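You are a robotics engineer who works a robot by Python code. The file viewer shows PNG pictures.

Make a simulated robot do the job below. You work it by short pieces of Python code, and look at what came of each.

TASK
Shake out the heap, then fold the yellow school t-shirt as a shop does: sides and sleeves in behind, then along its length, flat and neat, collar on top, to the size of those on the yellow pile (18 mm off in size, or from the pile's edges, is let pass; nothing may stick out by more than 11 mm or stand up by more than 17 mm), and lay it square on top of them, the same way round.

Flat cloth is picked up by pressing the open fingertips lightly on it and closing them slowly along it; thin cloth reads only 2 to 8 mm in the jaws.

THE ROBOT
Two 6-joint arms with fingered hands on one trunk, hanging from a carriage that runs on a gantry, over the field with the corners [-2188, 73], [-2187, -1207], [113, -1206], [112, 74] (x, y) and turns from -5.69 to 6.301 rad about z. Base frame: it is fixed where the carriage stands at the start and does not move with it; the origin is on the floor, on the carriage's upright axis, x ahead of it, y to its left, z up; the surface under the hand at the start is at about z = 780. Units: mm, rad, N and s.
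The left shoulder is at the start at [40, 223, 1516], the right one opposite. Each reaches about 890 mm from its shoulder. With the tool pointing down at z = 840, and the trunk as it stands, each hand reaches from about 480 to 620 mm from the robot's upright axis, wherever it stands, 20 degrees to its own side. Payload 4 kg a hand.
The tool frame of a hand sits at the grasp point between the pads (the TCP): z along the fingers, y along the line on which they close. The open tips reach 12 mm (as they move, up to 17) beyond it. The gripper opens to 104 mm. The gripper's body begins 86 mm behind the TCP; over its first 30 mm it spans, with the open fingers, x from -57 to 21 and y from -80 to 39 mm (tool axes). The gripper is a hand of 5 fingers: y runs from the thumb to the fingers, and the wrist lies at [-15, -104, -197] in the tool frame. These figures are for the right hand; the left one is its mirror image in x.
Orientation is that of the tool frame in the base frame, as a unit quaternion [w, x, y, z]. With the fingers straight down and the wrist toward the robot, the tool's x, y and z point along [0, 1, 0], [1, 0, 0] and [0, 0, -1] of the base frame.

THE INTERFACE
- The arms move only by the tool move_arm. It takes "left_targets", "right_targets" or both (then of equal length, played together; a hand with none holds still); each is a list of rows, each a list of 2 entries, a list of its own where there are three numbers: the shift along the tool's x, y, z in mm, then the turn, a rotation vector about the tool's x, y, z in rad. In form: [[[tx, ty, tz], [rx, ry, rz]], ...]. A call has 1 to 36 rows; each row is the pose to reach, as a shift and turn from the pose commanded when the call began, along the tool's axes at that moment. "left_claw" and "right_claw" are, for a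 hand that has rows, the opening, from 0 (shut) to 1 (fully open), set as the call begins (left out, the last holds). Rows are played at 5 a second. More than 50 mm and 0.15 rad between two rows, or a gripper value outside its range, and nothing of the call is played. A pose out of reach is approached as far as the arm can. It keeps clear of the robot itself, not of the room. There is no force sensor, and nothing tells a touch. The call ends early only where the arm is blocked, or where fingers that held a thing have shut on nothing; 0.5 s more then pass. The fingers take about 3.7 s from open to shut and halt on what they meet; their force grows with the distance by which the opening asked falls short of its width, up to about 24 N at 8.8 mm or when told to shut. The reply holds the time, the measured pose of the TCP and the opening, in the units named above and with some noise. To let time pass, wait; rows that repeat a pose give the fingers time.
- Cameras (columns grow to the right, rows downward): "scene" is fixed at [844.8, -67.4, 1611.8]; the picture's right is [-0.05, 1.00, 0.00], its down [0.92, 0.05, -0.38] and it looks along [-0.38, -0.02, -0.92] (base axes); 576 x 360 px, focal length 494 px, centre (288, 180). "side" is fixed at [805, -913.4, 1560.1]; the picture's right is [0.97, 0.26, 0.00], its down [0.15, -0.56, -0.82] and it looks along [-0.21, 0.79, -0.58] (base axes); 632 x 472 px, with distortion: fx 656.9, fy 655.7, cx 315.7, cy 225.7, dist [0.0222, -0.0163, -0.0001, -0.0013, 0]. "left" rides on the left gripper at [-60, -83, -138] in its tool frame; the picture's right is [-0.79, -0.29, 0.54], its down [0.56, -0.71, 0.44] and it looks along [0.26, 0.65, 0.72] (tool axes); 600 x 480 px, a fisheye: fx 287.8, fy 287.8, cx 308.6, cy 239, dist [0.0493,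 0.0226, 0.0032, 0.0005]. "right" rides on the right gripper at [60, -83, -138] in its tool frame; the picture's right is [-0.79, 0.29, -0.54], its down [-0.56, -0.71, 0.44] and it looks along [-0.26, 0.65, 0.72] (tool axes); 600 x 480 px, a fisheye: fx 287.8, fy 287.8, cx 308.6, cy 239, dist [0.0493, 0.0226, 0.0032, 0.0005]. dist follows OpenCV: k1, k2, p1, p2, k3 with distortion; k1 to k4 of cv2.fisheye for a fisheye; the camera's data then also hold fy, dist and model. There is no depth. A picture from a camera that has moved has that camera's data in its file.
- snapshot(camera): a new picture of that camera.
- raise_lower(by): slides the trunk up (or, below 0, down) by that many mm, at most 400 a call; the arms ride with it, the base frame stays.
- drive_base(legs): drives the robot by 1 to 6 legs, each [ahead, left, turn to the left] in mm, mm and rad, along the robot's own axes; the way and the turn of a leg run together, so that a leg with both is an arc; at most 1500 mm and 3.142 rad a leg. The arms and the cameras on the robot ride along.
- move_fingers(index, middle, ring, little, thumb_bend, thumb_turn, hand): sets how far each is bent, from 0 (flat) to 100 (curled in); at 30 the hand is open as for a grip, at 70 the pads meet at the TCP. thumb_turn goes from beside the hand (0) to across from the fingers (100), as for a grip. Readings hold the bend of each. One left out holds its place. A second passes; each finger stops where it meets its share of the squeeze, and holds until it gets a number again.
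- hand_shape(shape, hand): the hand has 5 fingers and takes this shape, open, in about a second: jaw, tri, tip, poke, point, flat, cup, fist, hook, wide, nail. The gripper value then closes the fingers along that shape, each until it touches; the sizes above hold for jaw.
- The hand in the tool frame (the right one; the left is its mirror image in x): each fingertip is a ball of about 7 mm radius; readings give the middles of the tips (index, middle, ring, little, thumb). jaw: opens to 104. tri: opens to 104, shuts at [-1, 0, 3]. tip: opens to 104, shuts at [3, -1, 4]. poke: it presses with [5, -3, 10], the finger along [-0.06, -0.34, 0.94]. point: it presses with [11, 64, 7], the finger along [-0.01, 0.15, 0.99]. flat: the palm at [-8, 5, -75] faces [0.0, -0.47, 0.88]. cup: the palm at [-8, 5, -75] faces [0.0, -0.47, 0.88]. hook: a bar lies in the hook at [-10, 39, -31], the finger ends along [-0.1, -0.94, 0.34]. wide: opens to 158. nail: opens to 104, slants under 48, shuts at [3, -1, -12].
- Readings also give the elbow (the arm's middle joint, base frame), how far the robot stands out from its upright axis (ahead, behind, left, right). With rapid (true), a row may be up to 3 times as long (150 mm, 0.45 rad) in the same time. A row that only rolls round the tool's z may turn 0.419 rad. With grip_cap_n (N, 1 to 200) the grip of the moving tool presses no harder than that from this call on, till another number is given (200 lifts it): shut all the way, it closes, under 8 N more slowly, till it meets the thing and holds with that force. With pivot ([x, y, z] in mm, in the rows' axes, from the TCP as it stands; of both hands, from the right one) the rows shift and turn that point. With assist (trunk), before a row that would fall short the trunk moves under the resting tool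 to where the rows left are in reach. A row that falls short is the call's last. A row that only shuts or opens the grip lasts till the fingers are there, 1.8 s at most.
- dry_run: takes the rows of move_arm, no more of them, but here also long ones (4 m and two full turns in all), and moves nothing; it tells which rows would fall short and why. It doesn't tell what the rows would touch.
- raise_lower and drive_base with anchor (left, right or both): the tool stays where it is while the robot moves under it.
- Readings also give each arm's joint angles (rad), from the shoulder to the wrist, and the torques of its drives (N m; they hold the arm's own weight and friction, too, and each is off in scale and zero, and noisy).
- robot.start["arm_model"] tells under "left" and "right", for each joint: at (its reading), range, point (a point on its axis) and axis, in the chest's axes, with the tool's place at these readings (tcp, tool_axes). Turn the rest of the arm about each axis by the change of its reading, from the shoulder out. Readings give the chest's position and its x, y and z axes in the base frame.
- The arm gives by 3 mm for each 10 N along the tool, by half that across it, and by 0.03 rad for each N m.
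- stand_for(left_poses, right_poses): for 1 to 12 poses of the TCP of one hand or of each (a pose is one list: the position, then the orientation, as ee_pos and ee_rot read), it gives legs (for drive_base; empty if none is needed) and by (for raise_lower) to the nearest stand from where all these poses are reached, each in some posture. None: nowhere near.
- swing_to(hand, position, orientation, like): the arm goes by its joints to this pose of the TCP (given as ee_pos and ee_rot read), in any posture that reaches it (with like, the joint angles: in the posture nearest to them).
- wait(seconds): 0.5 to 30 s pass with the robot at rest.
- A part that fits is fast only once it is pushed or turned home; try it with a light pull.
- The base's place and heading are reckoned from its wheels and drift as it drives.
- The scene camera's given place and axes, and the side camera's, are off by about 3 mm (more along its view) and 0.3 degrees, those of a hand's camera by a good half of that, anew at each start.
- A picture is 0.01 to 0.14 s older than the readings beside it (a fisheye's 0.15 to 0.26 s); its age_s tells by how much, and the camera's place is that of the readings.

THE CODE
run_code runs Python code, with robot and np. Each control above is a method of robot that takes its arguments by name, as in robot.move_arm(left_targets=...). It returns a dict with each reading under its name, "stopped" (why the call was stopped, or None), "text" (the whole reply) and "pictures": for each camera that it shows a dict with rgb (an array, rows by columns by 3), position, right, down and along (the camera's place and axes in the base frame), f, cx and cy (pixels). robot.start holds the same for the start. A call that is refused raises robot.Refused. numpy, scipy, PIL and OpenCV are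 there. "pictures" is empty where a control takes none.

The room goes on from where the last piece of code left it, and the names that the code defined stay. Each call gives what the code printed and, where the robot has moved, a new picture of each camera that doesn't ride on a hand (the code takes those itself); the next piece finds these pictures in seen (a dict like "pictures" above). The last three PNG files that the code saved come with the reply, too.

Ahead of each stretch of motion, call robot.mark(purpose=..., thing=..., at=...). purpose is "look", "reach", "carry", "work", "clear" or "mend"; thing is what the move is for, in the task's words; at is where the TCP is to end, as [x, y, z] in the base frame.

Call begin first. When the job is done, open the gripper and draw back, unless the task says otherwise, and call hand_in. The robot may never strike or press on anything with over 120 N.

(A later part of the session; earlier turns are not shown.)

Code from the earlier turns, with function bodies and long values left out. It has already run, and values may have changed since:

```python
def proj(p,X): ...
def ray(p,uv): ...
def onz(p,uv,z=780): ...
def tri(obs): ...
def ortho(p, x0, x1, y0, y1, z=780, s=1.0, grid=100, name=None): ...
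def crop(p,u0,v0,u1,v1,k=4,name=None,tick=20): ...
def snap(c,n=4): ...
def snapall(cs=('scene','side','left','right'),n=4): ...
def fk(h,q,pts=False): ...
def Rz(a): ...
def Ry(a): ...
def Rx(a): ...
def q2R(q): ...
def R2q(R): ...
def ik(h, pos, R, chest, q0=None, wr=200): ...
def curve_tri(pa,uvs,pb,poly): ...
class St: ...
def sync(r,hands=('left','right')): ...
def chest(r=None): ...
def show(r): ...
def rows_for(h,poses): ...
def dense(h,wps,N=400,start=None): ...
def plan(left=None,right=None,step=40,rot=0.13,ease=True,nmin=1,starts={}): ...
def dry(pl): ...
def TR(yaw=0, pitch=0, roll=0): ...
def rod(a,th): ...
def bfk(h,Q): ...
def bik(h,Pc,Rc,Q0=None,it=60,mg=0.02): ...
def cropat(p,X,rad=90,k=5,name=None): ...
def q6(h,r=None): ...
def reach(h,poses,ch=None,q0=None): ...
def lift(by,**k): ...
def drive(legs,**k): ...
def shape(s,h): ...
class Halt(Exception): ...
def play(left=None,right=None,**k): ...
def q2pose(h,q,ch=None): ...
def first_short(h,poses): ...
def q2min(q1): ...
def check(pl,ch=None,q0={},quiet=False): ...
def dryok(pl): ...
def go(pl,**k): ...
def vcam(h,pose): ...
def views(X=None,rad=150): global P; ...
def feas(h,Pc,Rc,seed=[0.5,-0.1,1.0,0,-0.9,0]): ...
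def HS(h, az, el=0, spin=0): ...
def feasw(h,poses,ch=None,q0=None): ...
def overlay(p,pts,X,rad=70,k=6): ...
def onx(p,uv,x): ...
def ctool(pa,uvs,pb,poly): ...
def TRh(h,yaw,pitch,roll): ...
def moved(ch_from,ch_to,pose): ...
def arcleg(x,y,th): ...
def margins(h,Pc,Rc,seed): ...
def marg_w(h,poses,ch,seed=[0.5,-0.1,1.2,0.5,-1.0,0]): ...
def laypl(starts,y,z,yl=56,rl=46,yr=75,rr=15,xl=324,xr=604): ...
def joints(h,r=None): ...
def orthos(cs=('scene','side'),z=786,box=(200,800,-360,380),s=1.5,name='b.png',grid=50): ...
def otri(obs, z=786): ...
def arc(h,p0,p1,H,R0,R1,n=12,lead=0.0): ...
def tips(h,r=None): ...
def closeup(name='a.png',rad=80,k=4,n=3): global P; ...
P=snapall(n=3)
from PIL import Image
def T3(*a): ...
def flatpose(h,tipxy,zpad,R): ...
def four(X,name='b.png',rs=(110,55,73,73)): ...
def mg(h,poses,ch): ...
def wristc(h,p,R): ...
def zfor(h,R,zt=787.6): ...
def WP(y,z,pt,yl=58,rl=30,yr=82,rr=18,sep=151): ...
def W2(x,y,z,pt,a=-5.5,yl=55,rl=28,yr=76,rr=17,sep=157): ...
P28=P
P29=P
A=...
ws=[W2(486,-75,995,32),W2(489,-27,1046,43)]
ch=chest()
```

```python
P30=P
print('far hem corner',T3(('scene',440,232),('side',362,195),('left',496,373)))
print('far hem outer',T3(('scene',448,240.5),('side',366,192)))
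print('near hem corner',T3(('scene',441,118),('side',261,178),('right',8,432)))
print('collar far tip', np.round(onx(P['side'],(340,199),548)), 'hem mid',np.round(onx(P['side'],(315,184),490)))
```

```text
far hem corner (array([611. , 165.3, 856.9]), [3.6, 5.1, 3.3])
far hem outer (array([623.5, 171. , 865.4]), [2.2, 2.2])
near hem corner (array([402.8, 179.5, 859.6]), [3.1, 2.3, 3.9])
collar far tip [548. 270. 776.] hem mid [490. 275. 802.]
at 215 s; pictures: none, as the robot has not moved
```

```python
robot.mark(purpose='work',thing='yellow school t-shirt (turn it over, collar up)',at=[395,-170,815])
ws=[W2(494,195,1020,43),W2(493,165,990,41),W2(492,150,962,40,rl=30,rr=20)]
go(plan(left=[w[0] for w in ws],right=[w[1] for w in ws],step=20,rot=0.10))
ch=chest(); drive([arcleg(ch[0]-7,ch[1]-105,ch[3])])
views(); four([490,70,850],'b.png',rs=(200,200,110,110))
```

```text
left n 7 maxerr 0.0  body 0.17@6 lim 0.32 |q5| 1.08 dq 0.05 elb y<-82 z>815 wr y<118 z>1020 end [ 0.48 -0.08  1.98  0.29 -1.08  0.14]
right n 7 maxerr 0.0  body 0.05@0 lim 0.05 |q5| 0.86 dq 0.07 elb y<-257 z>919 wr y<-16 z>1033 end [ 0.88 -0.32  1.28  0.53 -1.   -0.36]
t 216.8 stopped None chest [ 111.3   -448.    1105.3      0.855]
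  left [414.2 157.1 961.5] err [ 0.3 -0.4 -0.5] rot err 0.005 w 0.0 q [ 0.48 -0.09  0.    1.98  0.29 -1.08  0.14] elb [113.0, -151.0, 815.0]
  right [570.1 142.  962.1] err [-0.  -0.5  0.1] rot err 0.006 w 0.0 q [ 0.88 -0.32  0.    1.28  0.53 -1.   -0.36] elb [402.0, -289.0, 920.0]
t 218.3 stopped None chest [ 104.5   -553.7   1105.2      0.855]
  left [407.6  51.5 960.8] err [0. 0. 0.] rot err 0.000 w 0.0 q [ 0.48 -0.09  0.    1.98  0.29 -1.08  0.14] elb [106.0, -256.0, 815.0]
  right [563.1  36.2 961.3] err [0. 0. 0.] rot err 0.000 w 0.0 q [ 0.88 -0.32  0.    1.28  0.53 -1.   -0.36] elb [396.0, -394.0, 920.0]
at 218 s; pictures: scene, side, a.png, b.png
```

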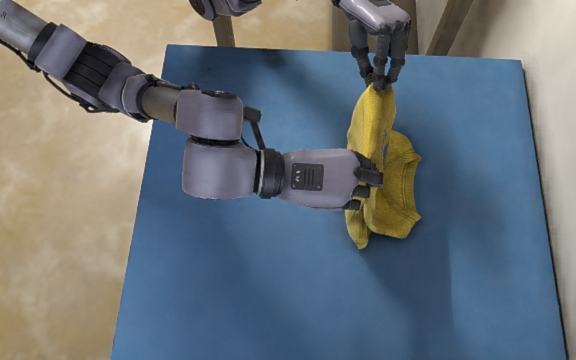

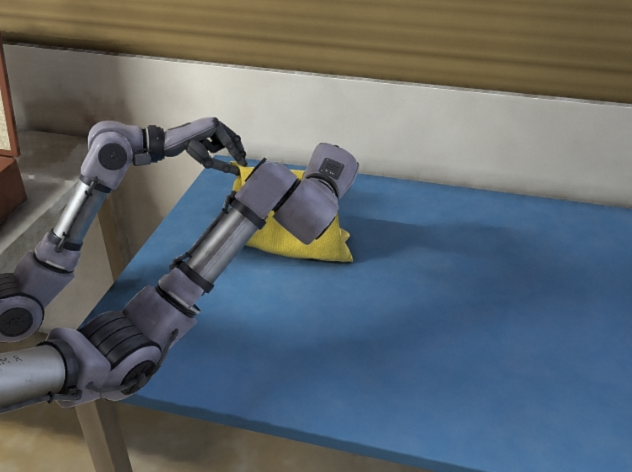

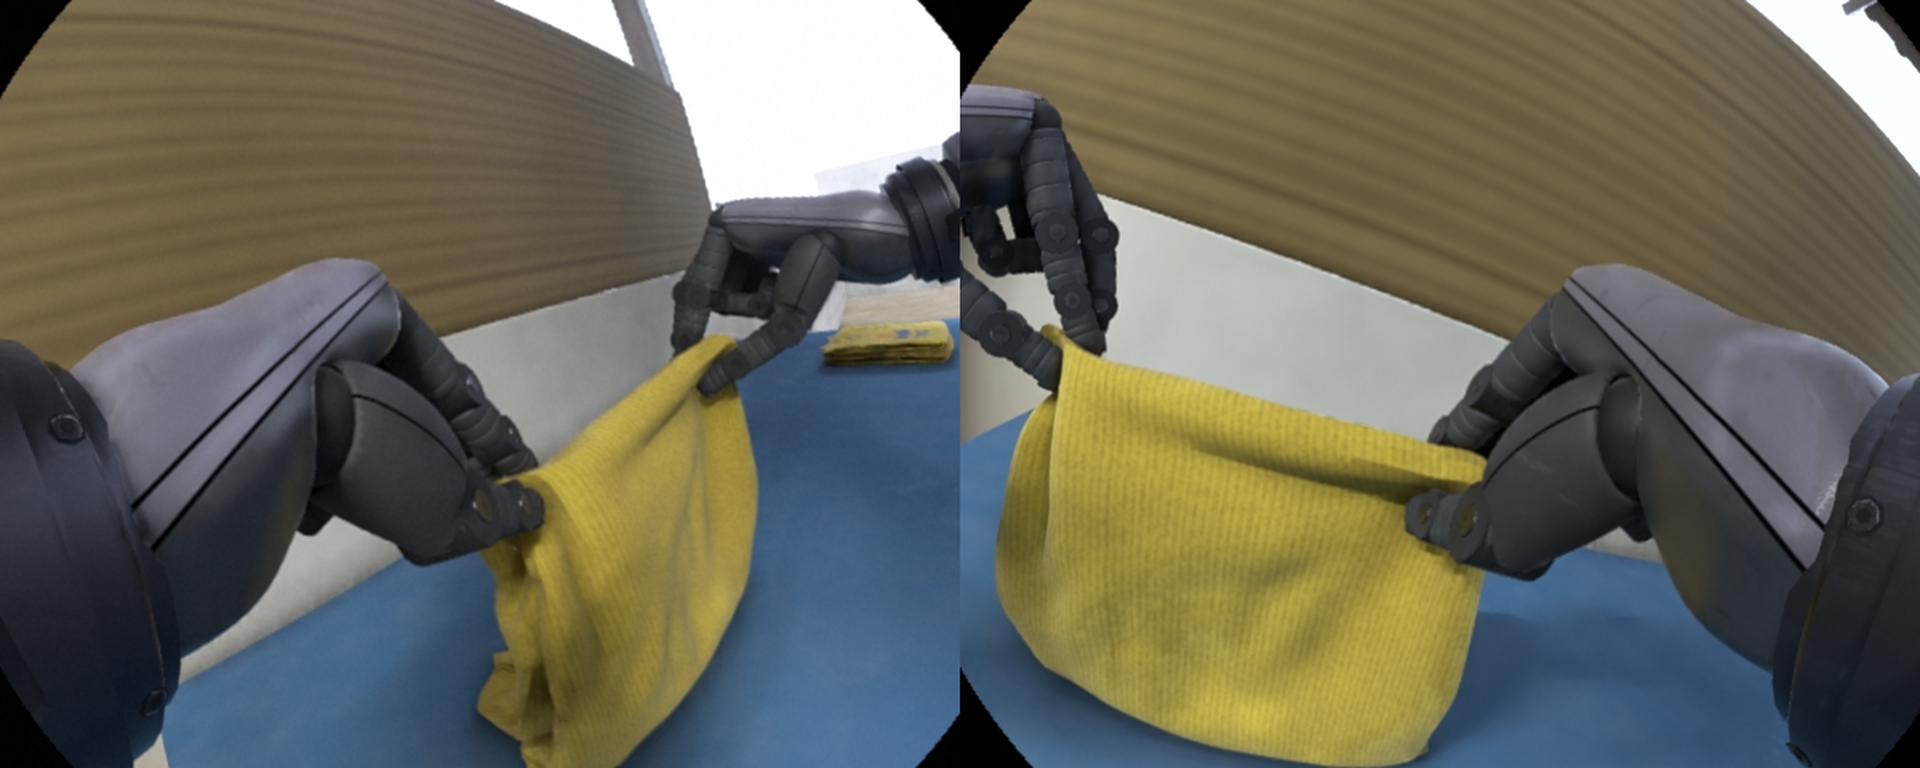

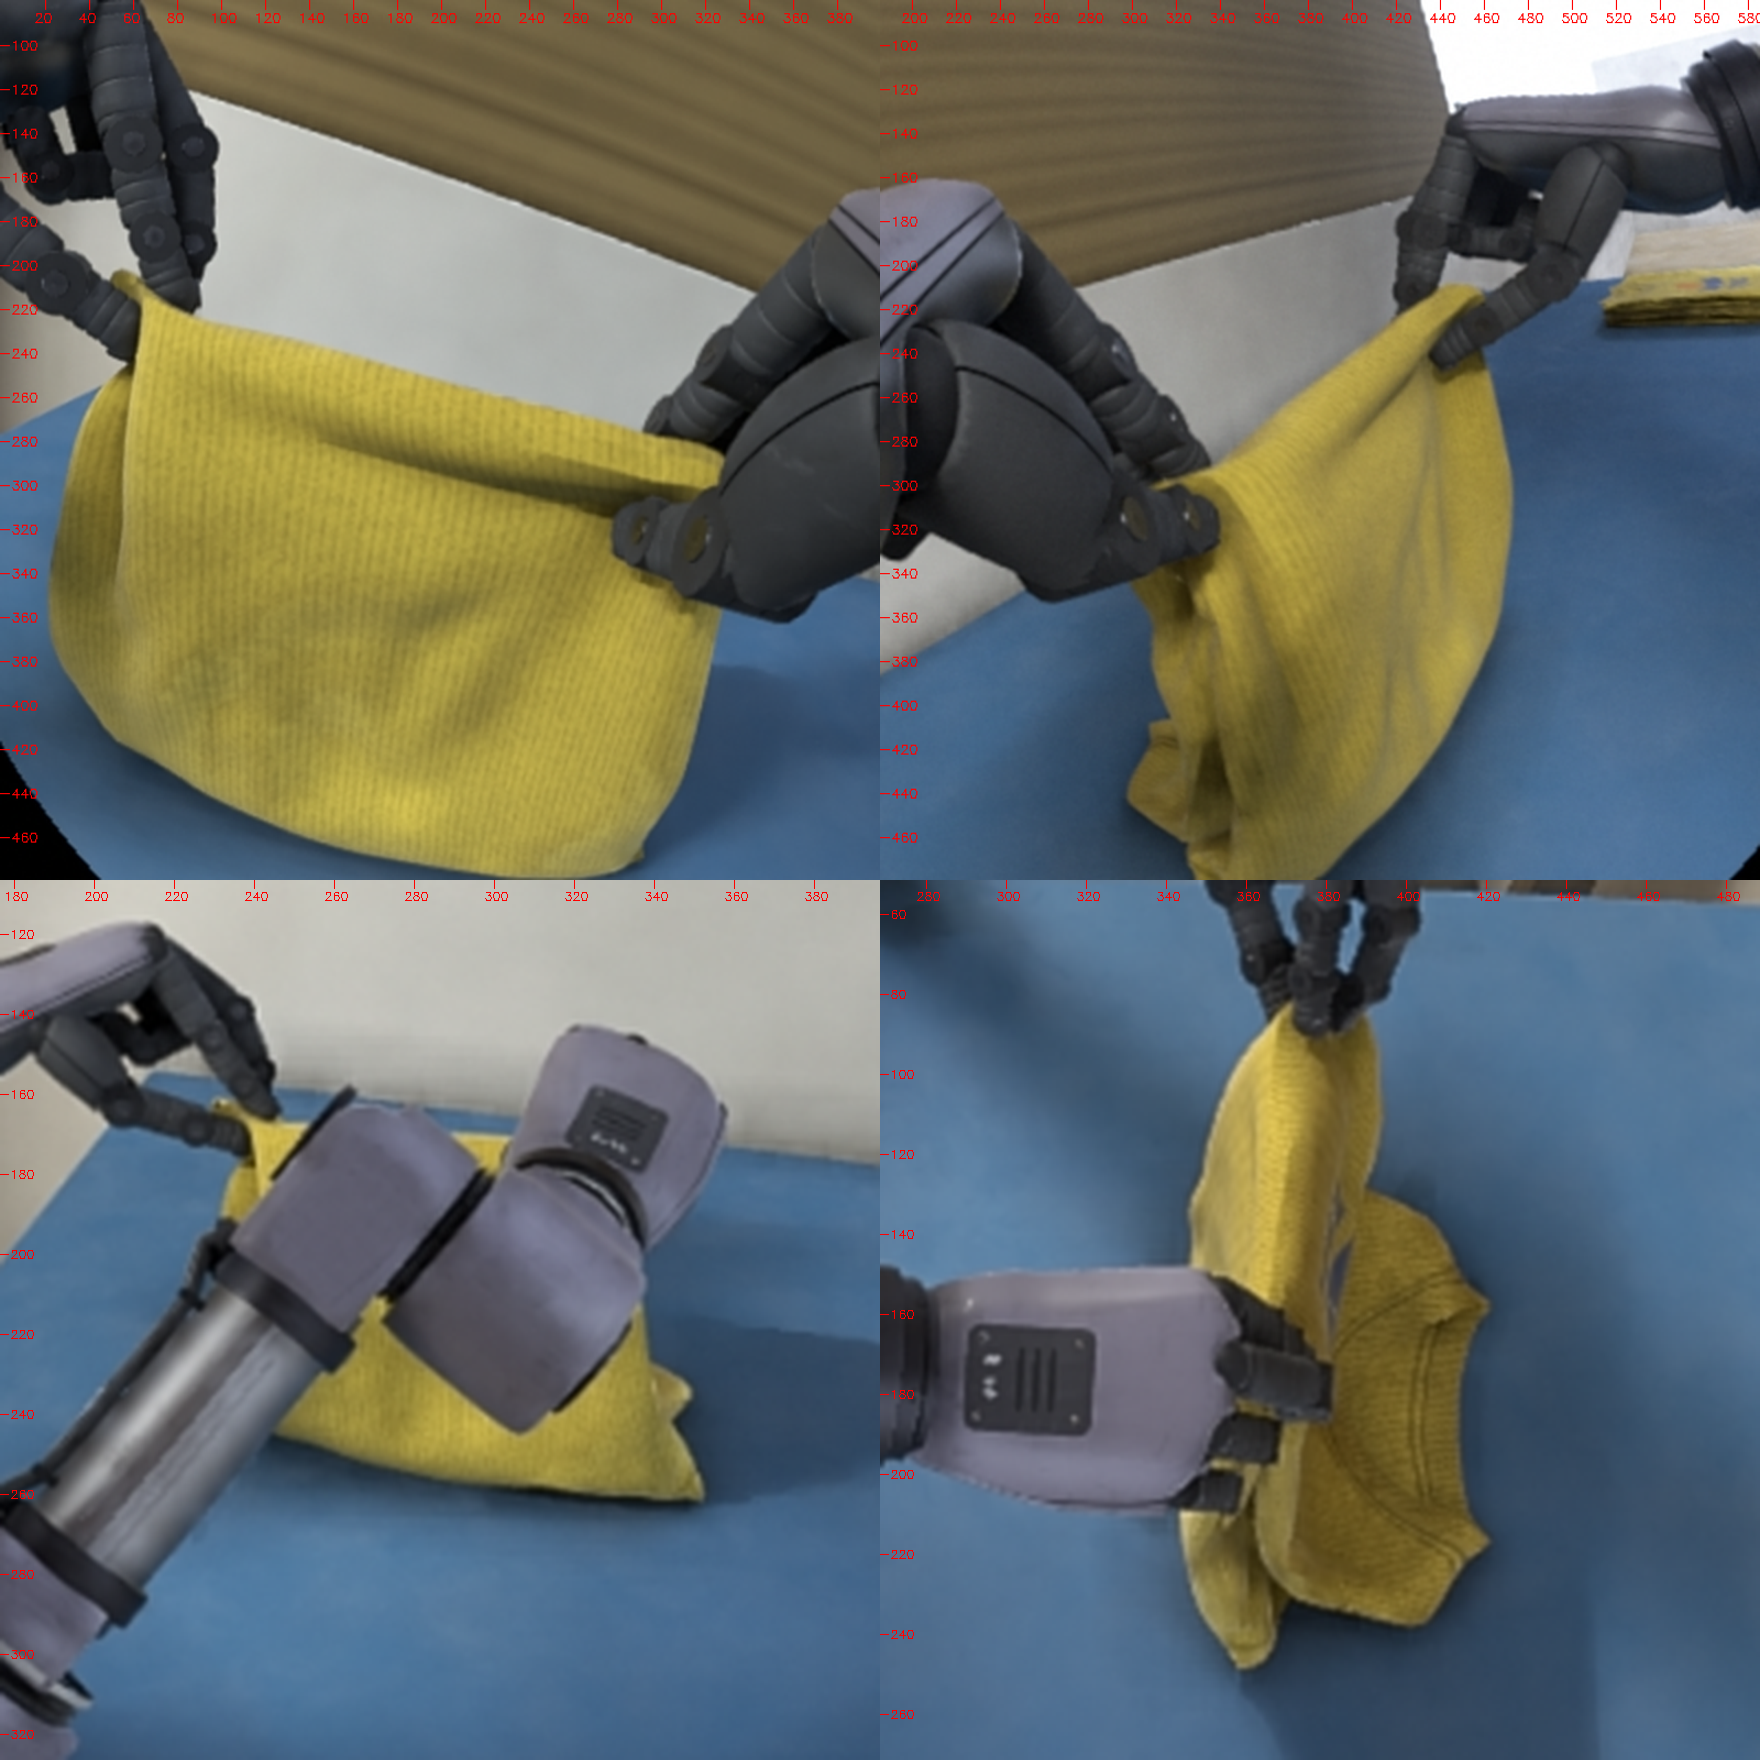

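```python
ws=[W2(483,18,946,31,rl=30,rr=20),W2(481,-2,930,21,rl=31,rr=19)]
go(plan(left=[w[0] for w in ws],right=[w[1] for w in ws],step=14,rot=0.08))
ch=chest(); drive([arcleg(ch[0]-6,ch[1]-85,ch[3])])
views(); four([480,-20,830],'b.png',rs=(200,200,110,110))
```

```text
left n 6 maxerr 0.0  body 0.08@5 lim 0.22 |q5| 1.11 dq 0.08 elb y<-260 z>815 wr y<-40 z>1022 end [ 0.52 -0.18  2.01  0.18 -1.45  0.28]
right n 6 maxerr 0.0  body 0.07@3 lim 0.08 |q5| 1.04 dq 0.07 elb y<-392 z>917 wr y<-177 z>1036 end [ 0.89 -0.32  1.33  0.34 -1.33 -0.18]
t 220.9 stopped None chest [ 104.5   -553.    1105.2      0.855]
  left [402.6   7.  930.4] err [-0.3  1.5  0.4] rot err 0.006 w 0.0 q [ 0.52 -0.18  0.    2.01  0.19 -1.45  0.27] elb [135.0, -269.0, 826.0]
  right [559.   -8.4 930.6] err [-0.1  1.1  0.6] rot err 0.005 w 0.0 q [ 0.9  -0.32  0.    1.32  0.34 -1.33 -0.18] elb [396.0, -391.0, 925.0]
t 222.6 stopped None chest [  99.    -637.    1105.3      0.855]
  left [397.3 -76.6 930.9] err [0. 0. 0.] rot err 0.000 w 0.0 q [ 0.52 -0.17  0.    2.01  0.19 -1.45  0.27] elb [129.0, -353.0, 826.0]
  right [553.6 -92.3 931. ] err [0. 0. 0.] rot err 0.000 w 0.0 q [ 0.9  -0.32  0.    1.32  0.34 -1.33 -0.18] elb [390.0, -475.0, 925.0]
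at 223 s; pictures: scene, side, a.png, b.png
```

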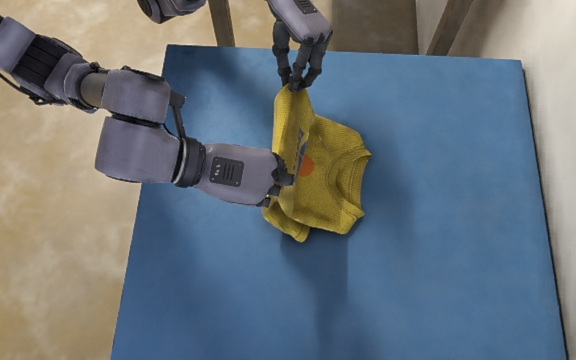

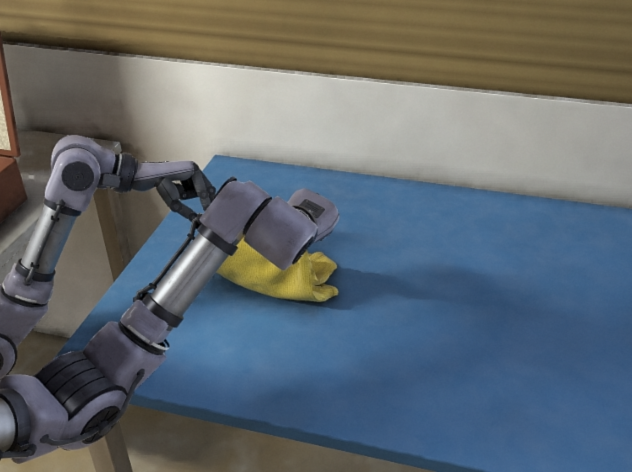

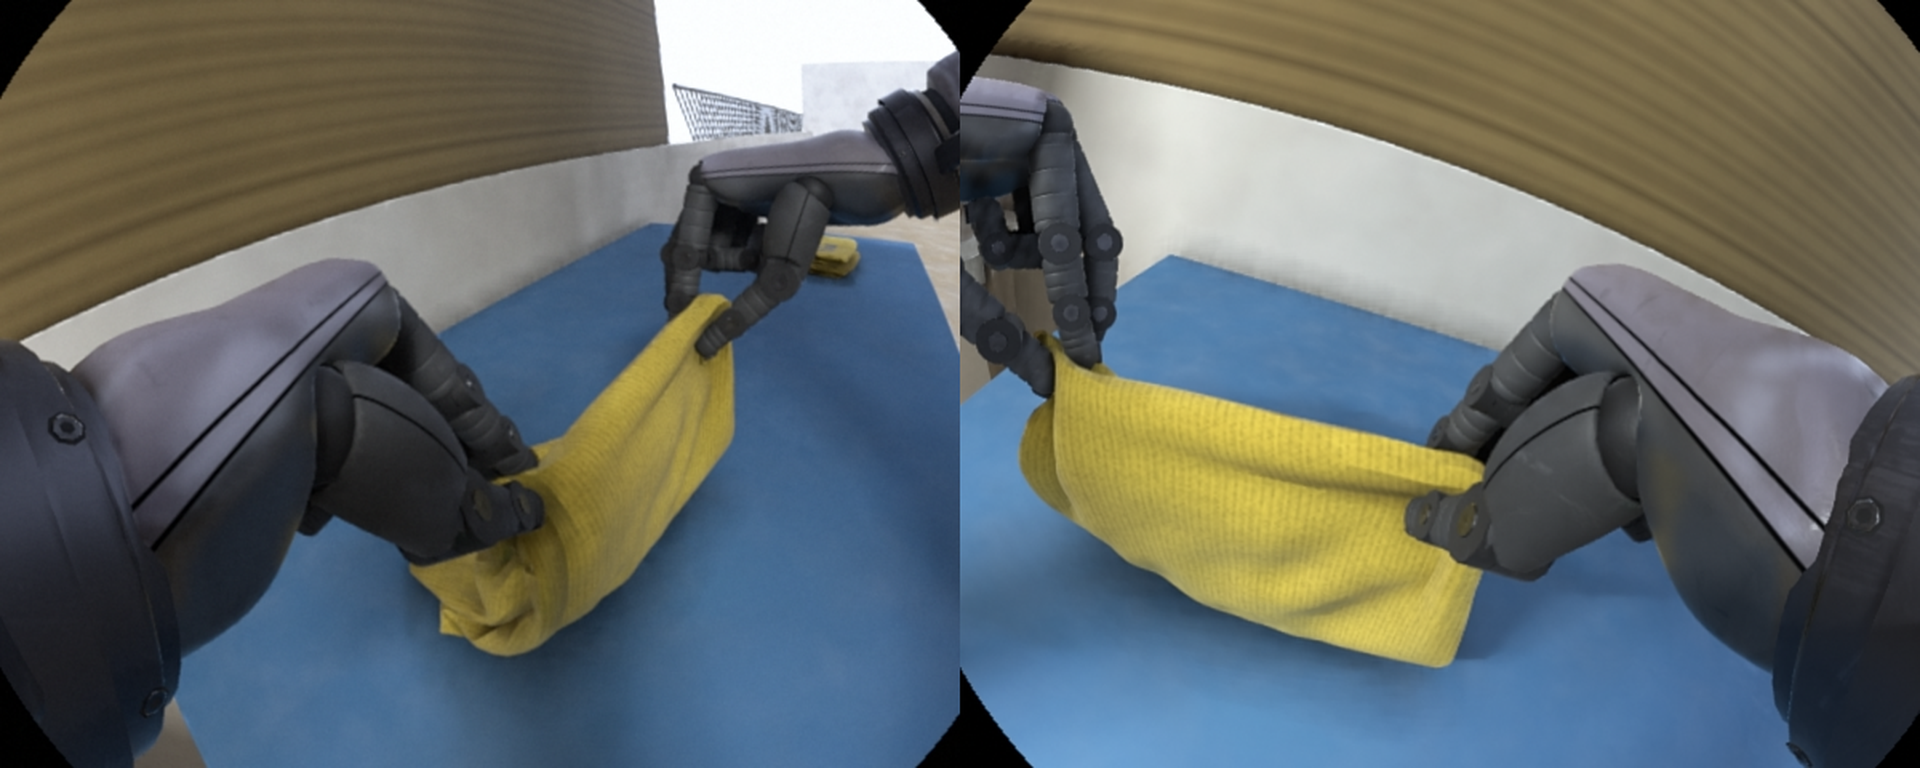

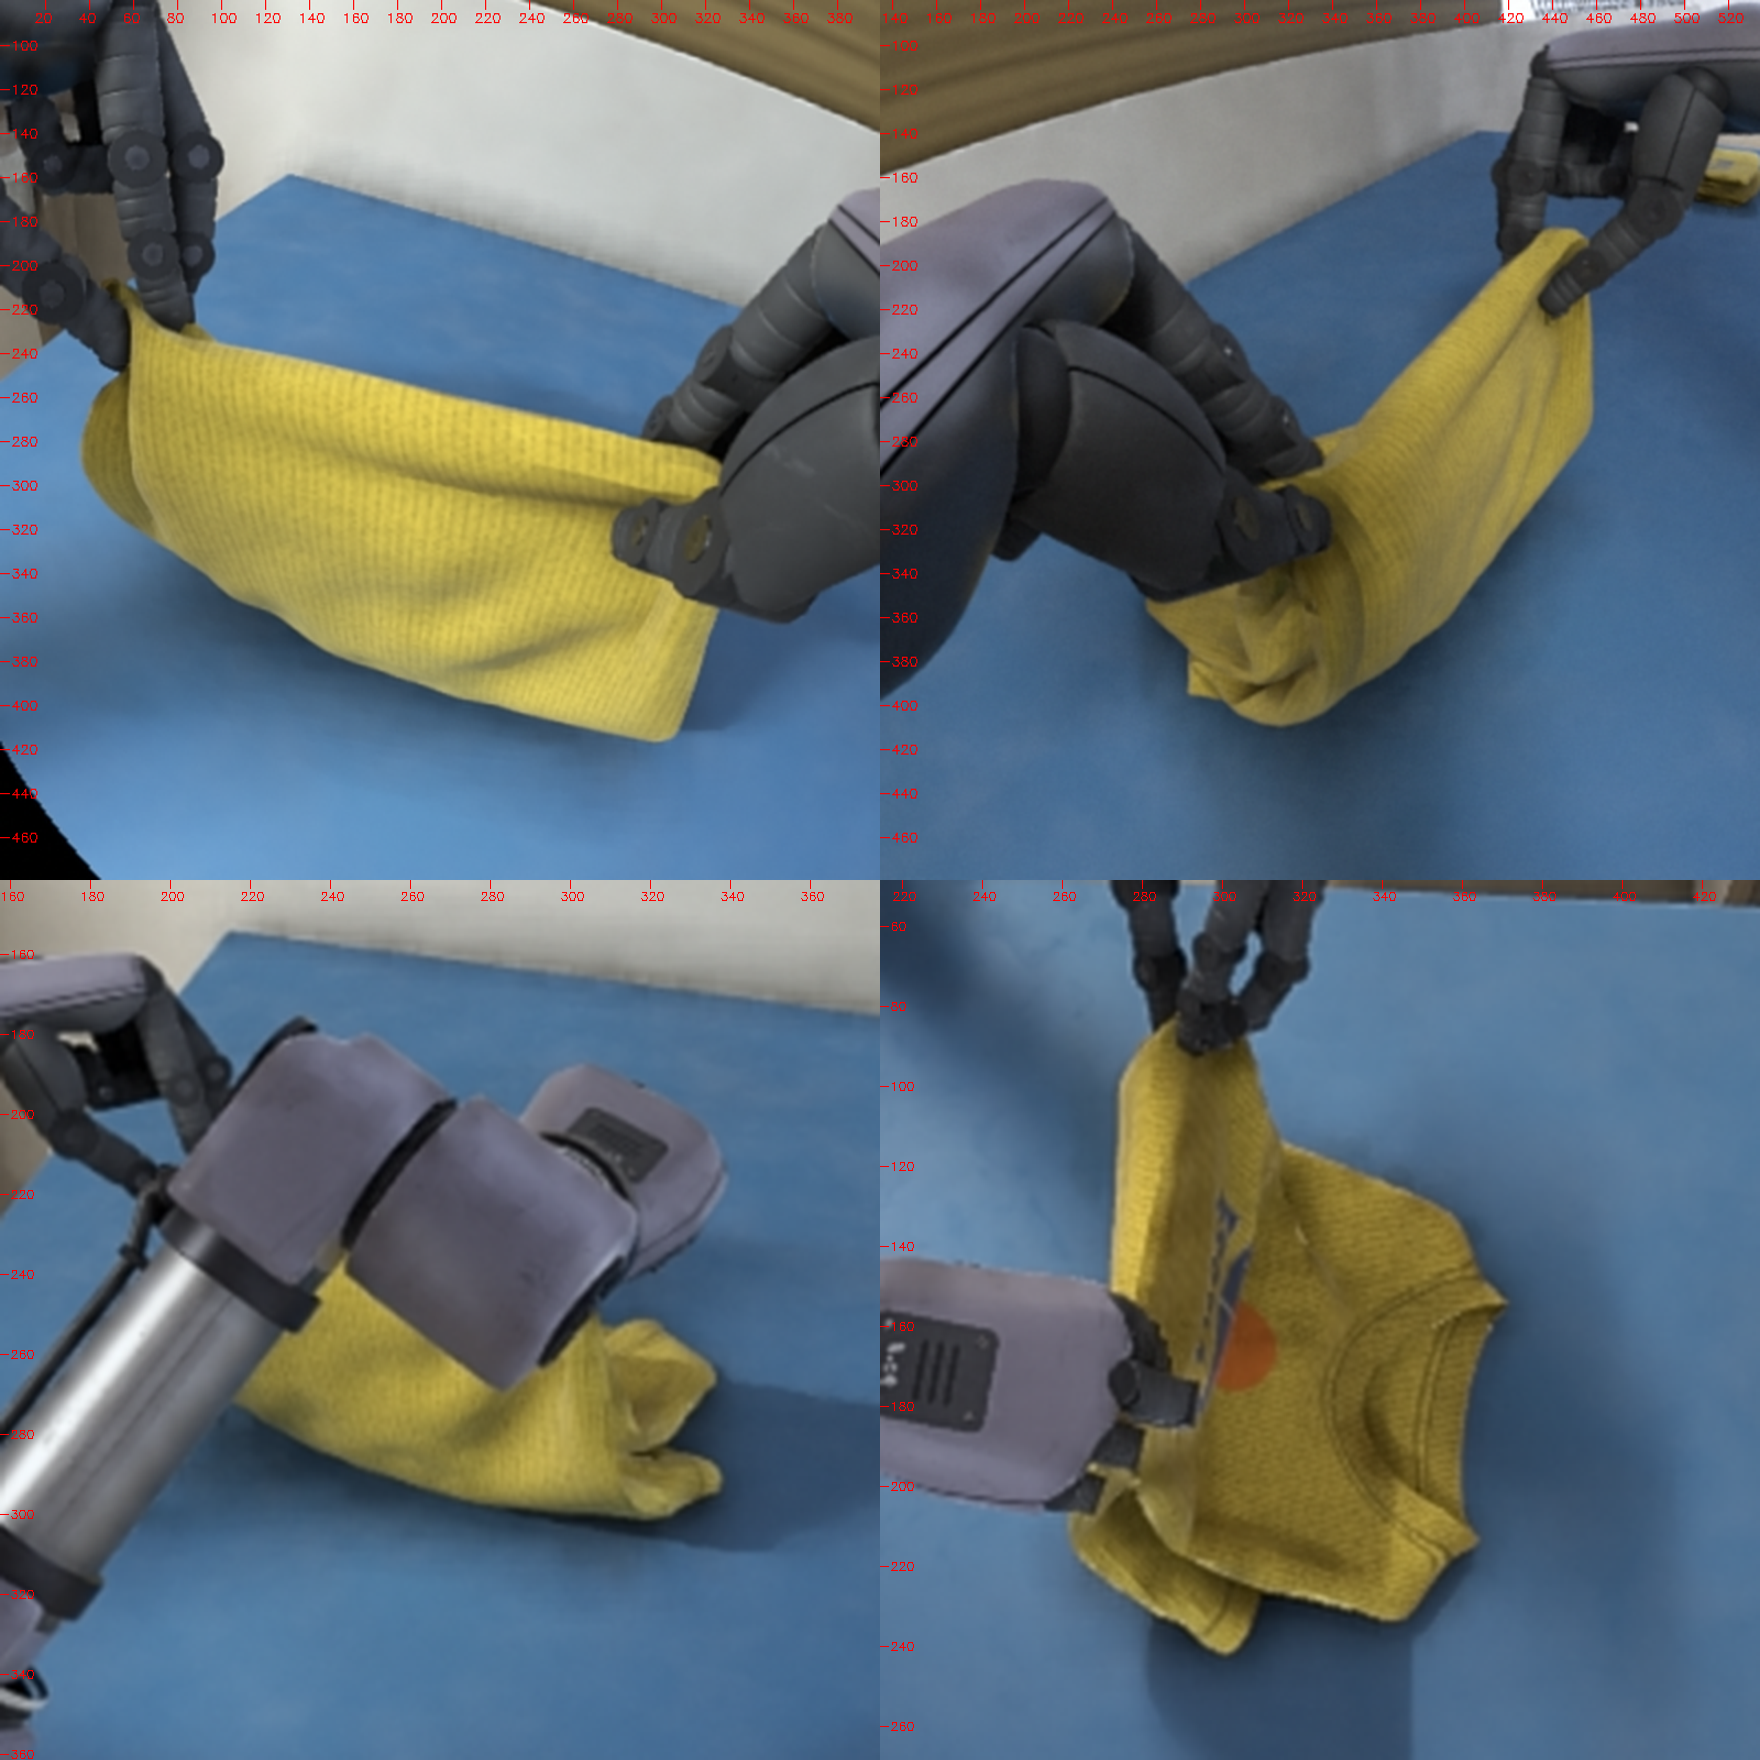

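```python
ws=[W2(474,-104,888,12,yl=53,rl=32,rr=18)]
go(plan(left=[w[0] for w in ws],right=[w[1] for w in ws],step=14,rot=0.08))
ch=chest(); drive([arcleg(ch[0]-6,ch[1]-80,ch[3])])
views(); four([470,-110,820],'b.png',rs=(200,200,110,110))
```

```text
left n 5 maxerr 0.0  body 0.08@4 lim 0.23 |q5| 1.46 dq 0.02 elb y<-353 z>820 wr y<-134 z>1022 end [ 0.49 -0.17  1.97  0.23 -1.53  0.32]
right n 5 maxerr 0.0  body 0.06@4 lim 0.08 |q5| 1.34 dq 0.02 elb y<-475 z>921 wr y<-266 z>1045 end [ 0.88 -0.32  1.28  0.28 -1.41 -0.16]
t 227.3 stopped None chest [  98.7   -637.8   1105.3      0.855]
  left [395.9 -97.1 887.9] err [ 0.  -0.6 -0.1] rot err 0.003 w 0.0 q [ 0.49 -0.17  0.    1.97  0.23 -1.53  0.32] elb [123.0, -359.0, 820.0]
  right [ 551.4 -112.5  887.6] err [-0.7 -1.  -0.4] rot err 0.005 w 0.0 q [ 0.88 -0.33  0.    1.28  0.27 -1.42 -0.16] elb [388.0, -477.0, 921.0]
t 228.9 stopped None chest [  92.4   -717.2   1105.3      0.855]
  left [ 389.6 -176.6  888. ] err [0. 0. 0.] rot err 0.000 w 0.0 q [ 0.49 -0.17  0.    1.97  0.22 -1.53  0.32] elb [117.0, -440.0, 820.0]
  right [ 545.  -191.7  888.1] err [0. 0. 0.] rot err 0.000 w 0.0 q [ 0.88 -0.33  0.    1.28  0.27 -1.42 -0.16] elb [381.0, -557.0, 921.0]
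at 229 s; pictures: scene, side, a.png, b.png
```

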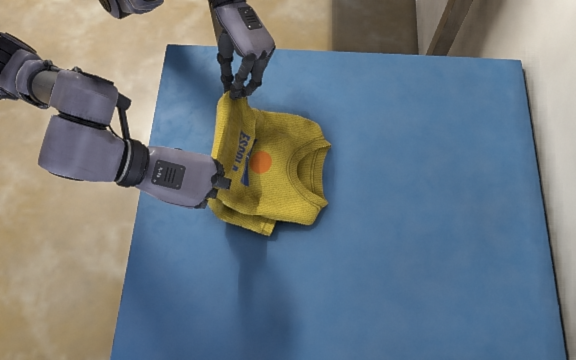

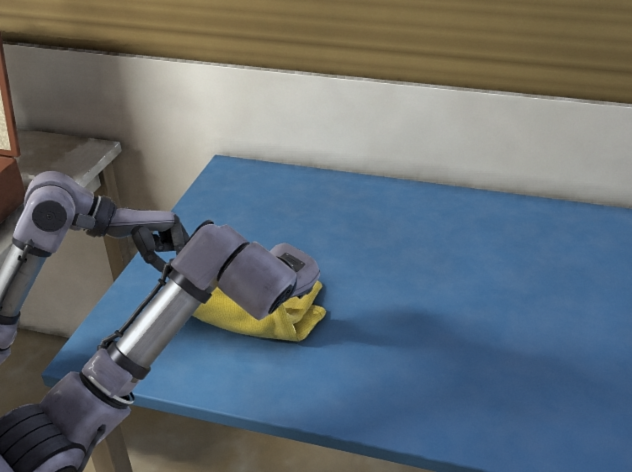

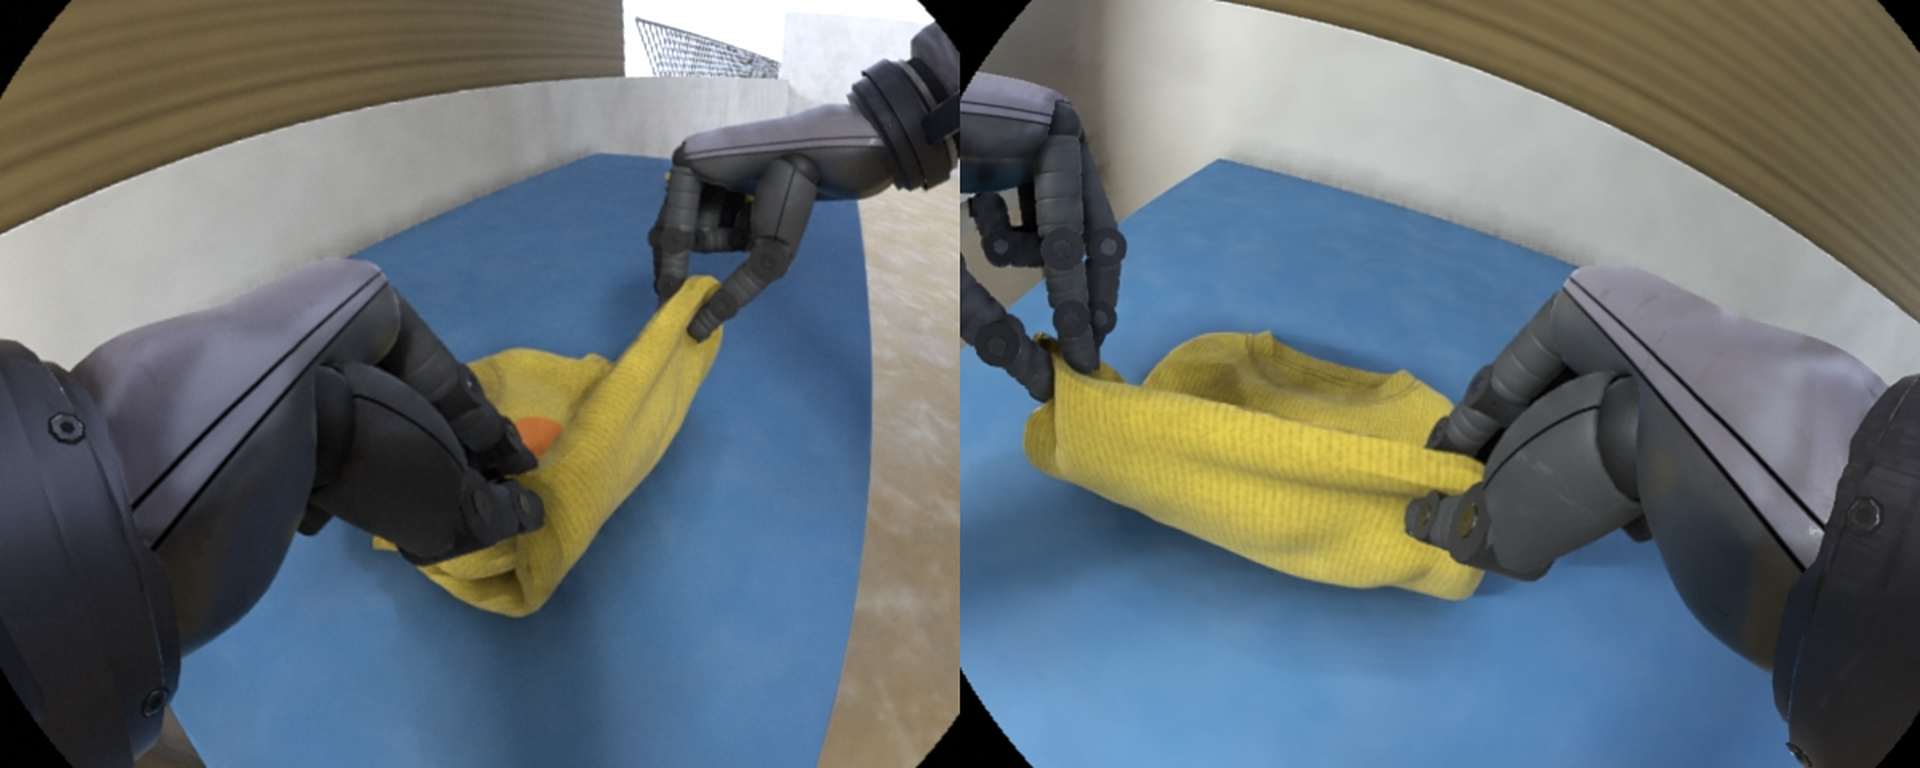

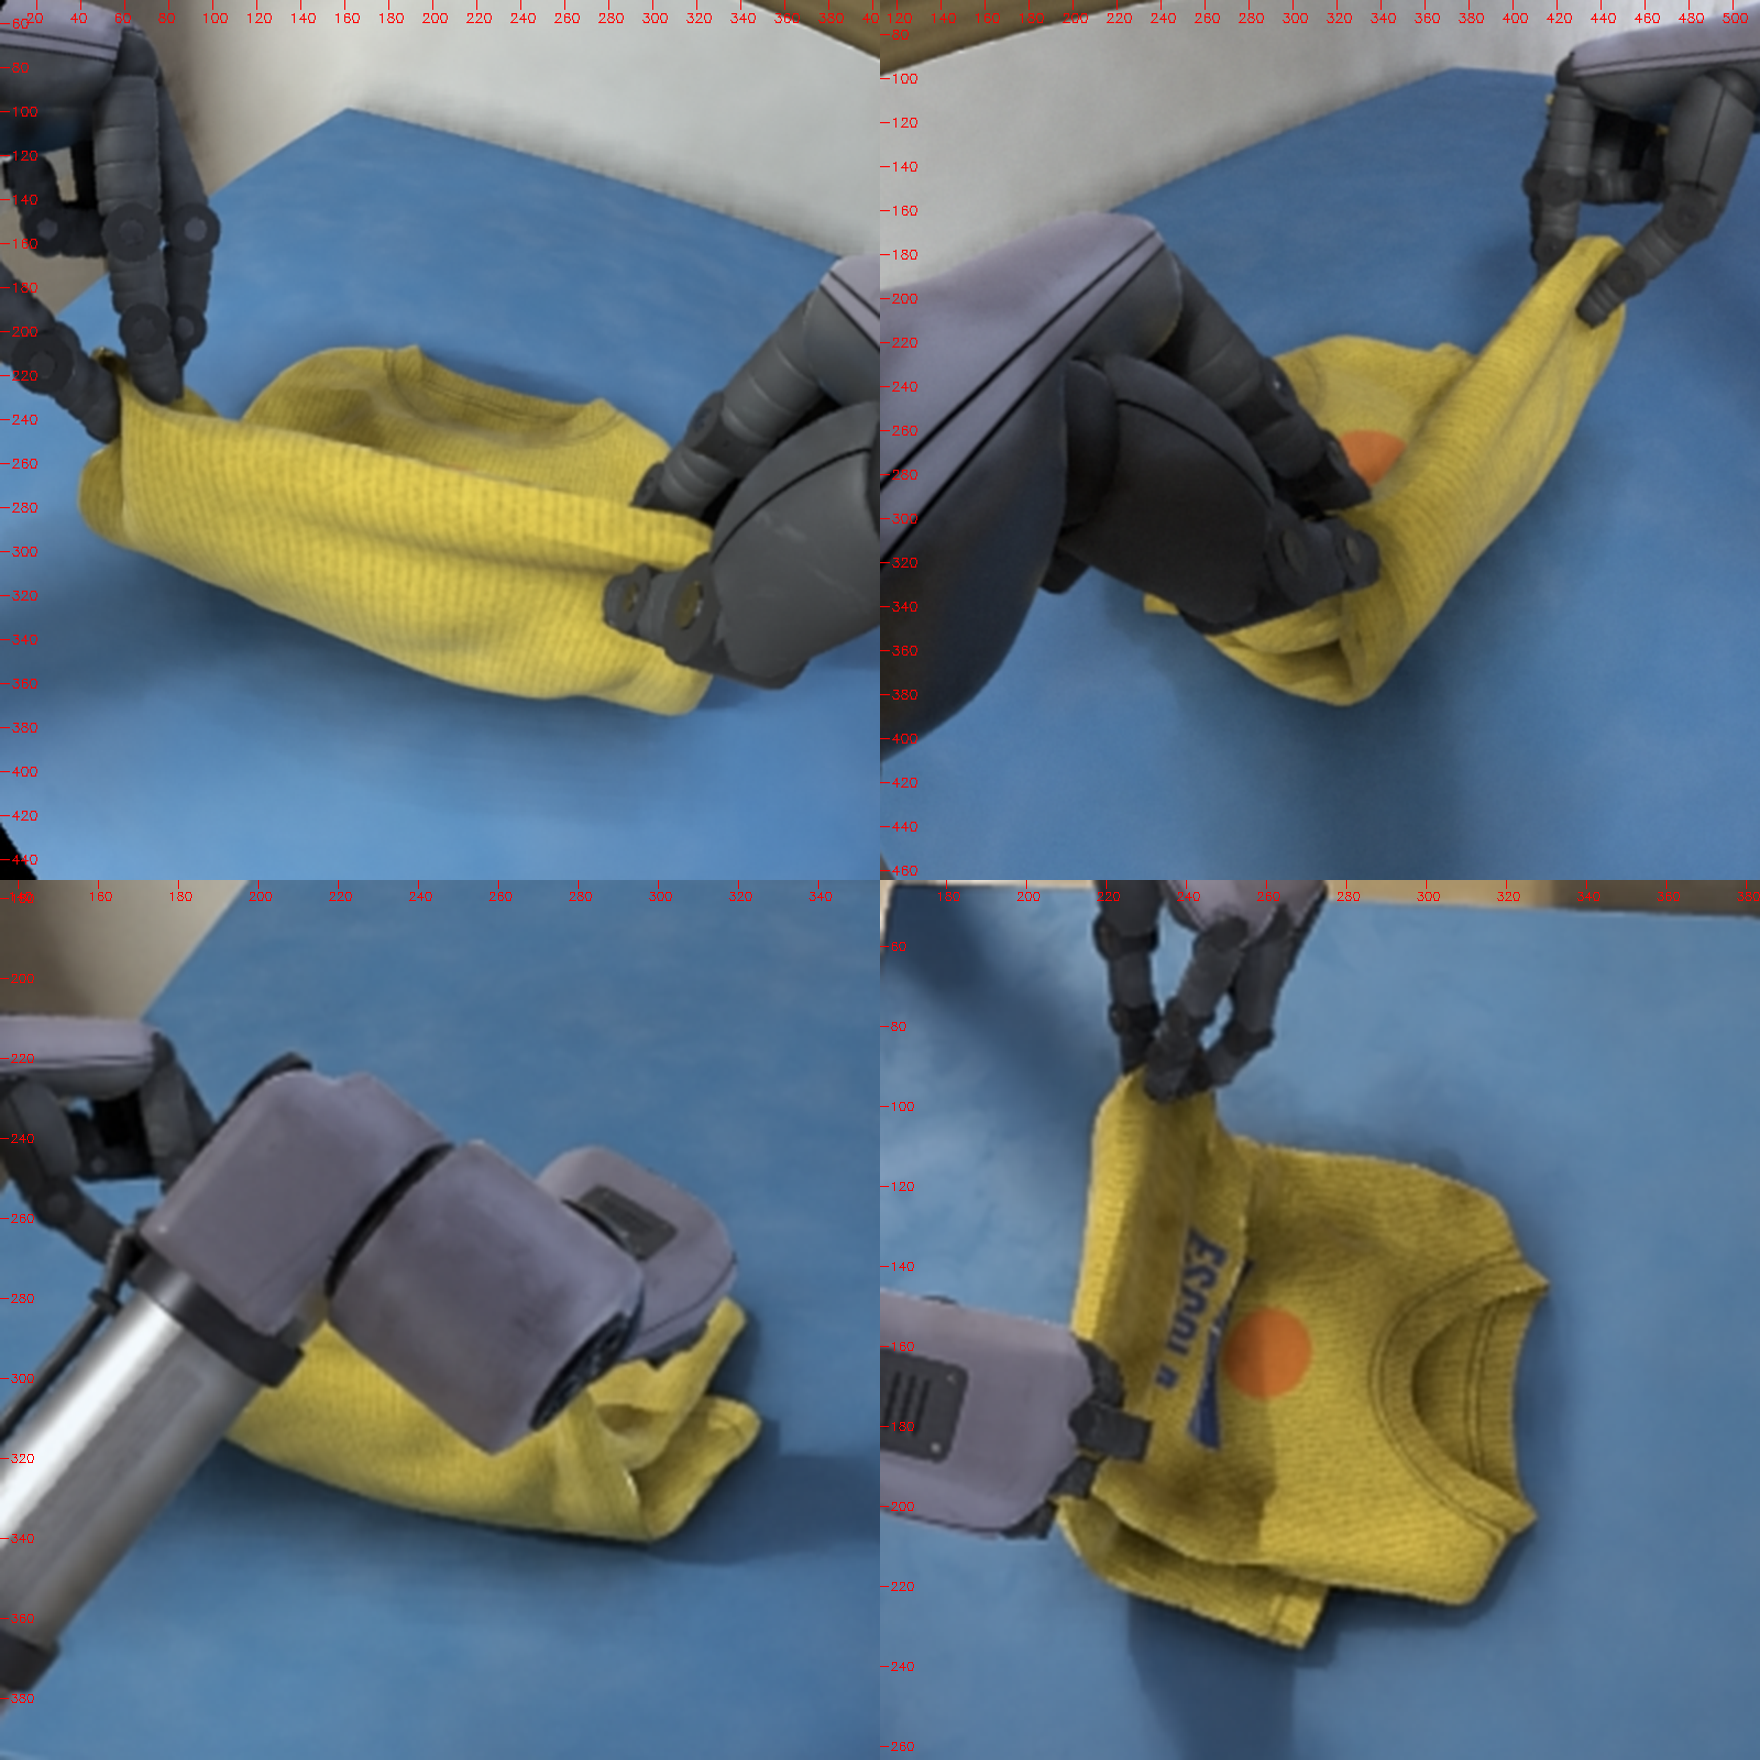

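```python
P31=P
print('circle top edge',T3(('scene',271,161.5),('left',336,260)))
print('near collar tip',T3(('scene',330.5,144),('right',192,207)))
print('far collar tip',T3(('scene',327.5,203),('right',277,230.5),('left',371,220.5)))
print('far shoulder',T3(('scene',311,224),('side',321,286)))
print('far hem corner',T3(('scene',270,235.5),('side',325,311)))
print('far bottom bend',T3(('scene',219,219),('side',298,341),('right',312,374)))
print('near corner ray',[np.round(onz(P['left'],(232.5,340),z)) for z in (785,795,805)])
orthos(('scene',),800,(330,660,-260,30),3,name='a.png')
```

```text
circle top edge (array([ 487.1, -120.3,  820.1]), [5.6, 5.6])
near collar tip (array([427.5,  -9. , 785.9]), [0.2, 0.2])
far collar tip (array([557.5, -64.6, 820.9]), [49.8, 23.9, 60.1])
far shoulder (array([585.1, -40.4, 789.3]), [0.6, 0.6])
far hem corner (array([ 610.5, -109.8,  796.3]), [1.3, 1.3])
far bottom bend (array([ 585.5, -198.1,  800.2]), [2.7, 4.0, 4.2])
near corner ray [array([369., -81., 785.]), array([366., -89., 795.]), array([363., -96., 805.])]
at 229 s; pictures: a.png
```

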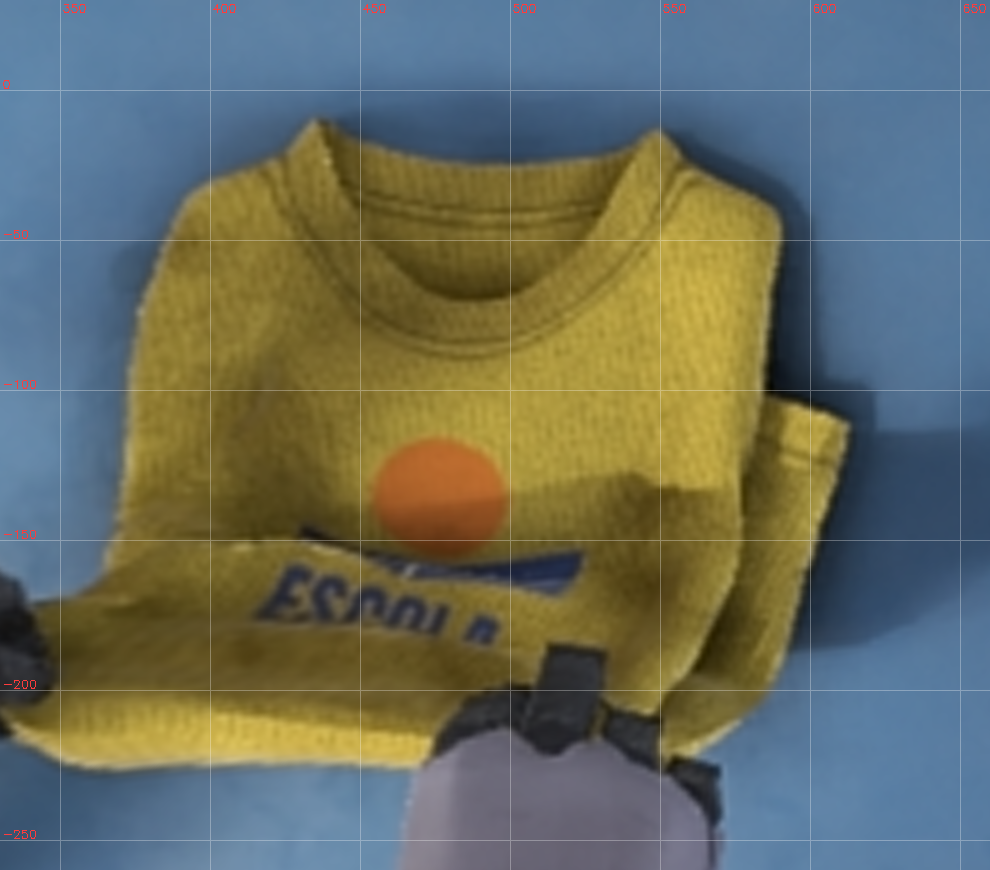

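```python
robot.mark(purpose='mend',thing='yellow school t-shirt (hem half unrolled; lay it face down again)',at=[405,-175,815])
ch=chest(); oy=ch[1]+597; ox=ch[0]-111
ws=[W2(490+ox,-12+oy,955,24,-4.5,rl=30),W2(493+ox,25+oy,1005,35,-3.5),W2(495+ox,55+oy,1050,43,-3,rr=20)]
go(plan(left=[w[0] for w in ws],right=[w[1] for w in ws],step=32,rot=0.12))
drive([arcleg(101,-1040,ch[3])])
ch=chest(); oy=ch[1]+597; ox=ch[0]-111
ws=[W2(494+ox,30+oy,1010,37,-2.5,rr=20),W2(492+ox,0+oy,930,26,-2.5,rr=20),W2(490+ox,-12+oy,850,18,-2.5,rl=30,rr=18)]
go(plan(left=[w[0] for w in ws],right=[w[1] for w in ws],step=32,rot=0.12))
views()
```

```text
left n 8 maxerr 0.0  body 0.10@0 lim 0.24 |q5| 1.14 dq 0.07 elb y<-351 z>823 wr y<-156 z>1030 end [ 0.72  0.01  1.86  0.32 -1.14  0.19]
right n 8 maxerr 0.0  body 0.05@4 lim 0.05 |q5| 0.87 dq 0.09 elb y<-525 z>927 wr y<-282 z>1053 end [ 1.17 -0.33  0.96  0.56 -0.87 -0.34]
t 231.2 stopped None chest [  92.3   -718.3   1105.2      0.855]
  left [ 398.1  -62.4 1049.8] err [ 0.1 -1.3 -0.2] rot err 0.005 w 0.0 q [ 0.72  0.01  0.    1.86  0.31 -1.14  0.19] elb [112.0, -352.0, 866.0]
  right [ 555.1  -70.6 1050.2] err [ 0.3 -1.3  0.2] rot err 0.003 w 0.0 q [ 1.16 -0.33  0.    0.96  0.56 -0.87 -0.33] elb [407.0, -526.0, 1004.0]
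t 233.7 stopped None chest [  102.7   -1041.6    1105.2       0.855]
  left [ 408.7 -385.8 1049.4] err [0. 0. 0.] rot err 0.000 w 0.0 q [ 0.72  0.    0.    1.86  0.31 -1.14  0.19] elb [123.0, -675.0, 866.0]
  right [ 565.4 -394.2 1049.4] err [0. 0. 0.] rot err 0.000 w 0.0 q [ 1.16 -0.33  0.    0.96  0.56 -0.87 -0.33] elb [417.0, -849.0, 1004.0]
left n 8 maxerr 0.0  body 0.14@6 lim 0.29 |q5| 1.18 dq 0.05 elb y<-684 z>809 wr y<-489 z>973 end [ 0.45 -0.09  1.84  0.25 -1.26  0.26]
right n 8 maxerr 0.0  body 0.07@0 lim 0.07 |q5| 0.92 dq 0.07 elb y<-852 z>937 wr y<-614 z>992 end [ 0.94 -0.32  0.99  0.34 -1.09 -0.26]
t 235.8 stopped None chest [  102.7   -1041.3    1105.3       0.855]
  left [ 403.  -452.4  849.6] err [-0.3  0.8 -0.4] rot err 0.004 w 0.0 q [ 0.45 -0.1   0.    1.84  0.25 -1.26  0.26] elb [100.0, -754.0, 809.0]
  right [ 559.9 -459.5  850.4] err [-0.2  0.5  0.4] rot err 0.007 w 0.0 q [ 0.94 -0.32  0.    0.99  0.35 -1.09 -0.26] elb [398.0, -874.0, 936.0]
at 236 s; pictures: scene, side, a.png
```

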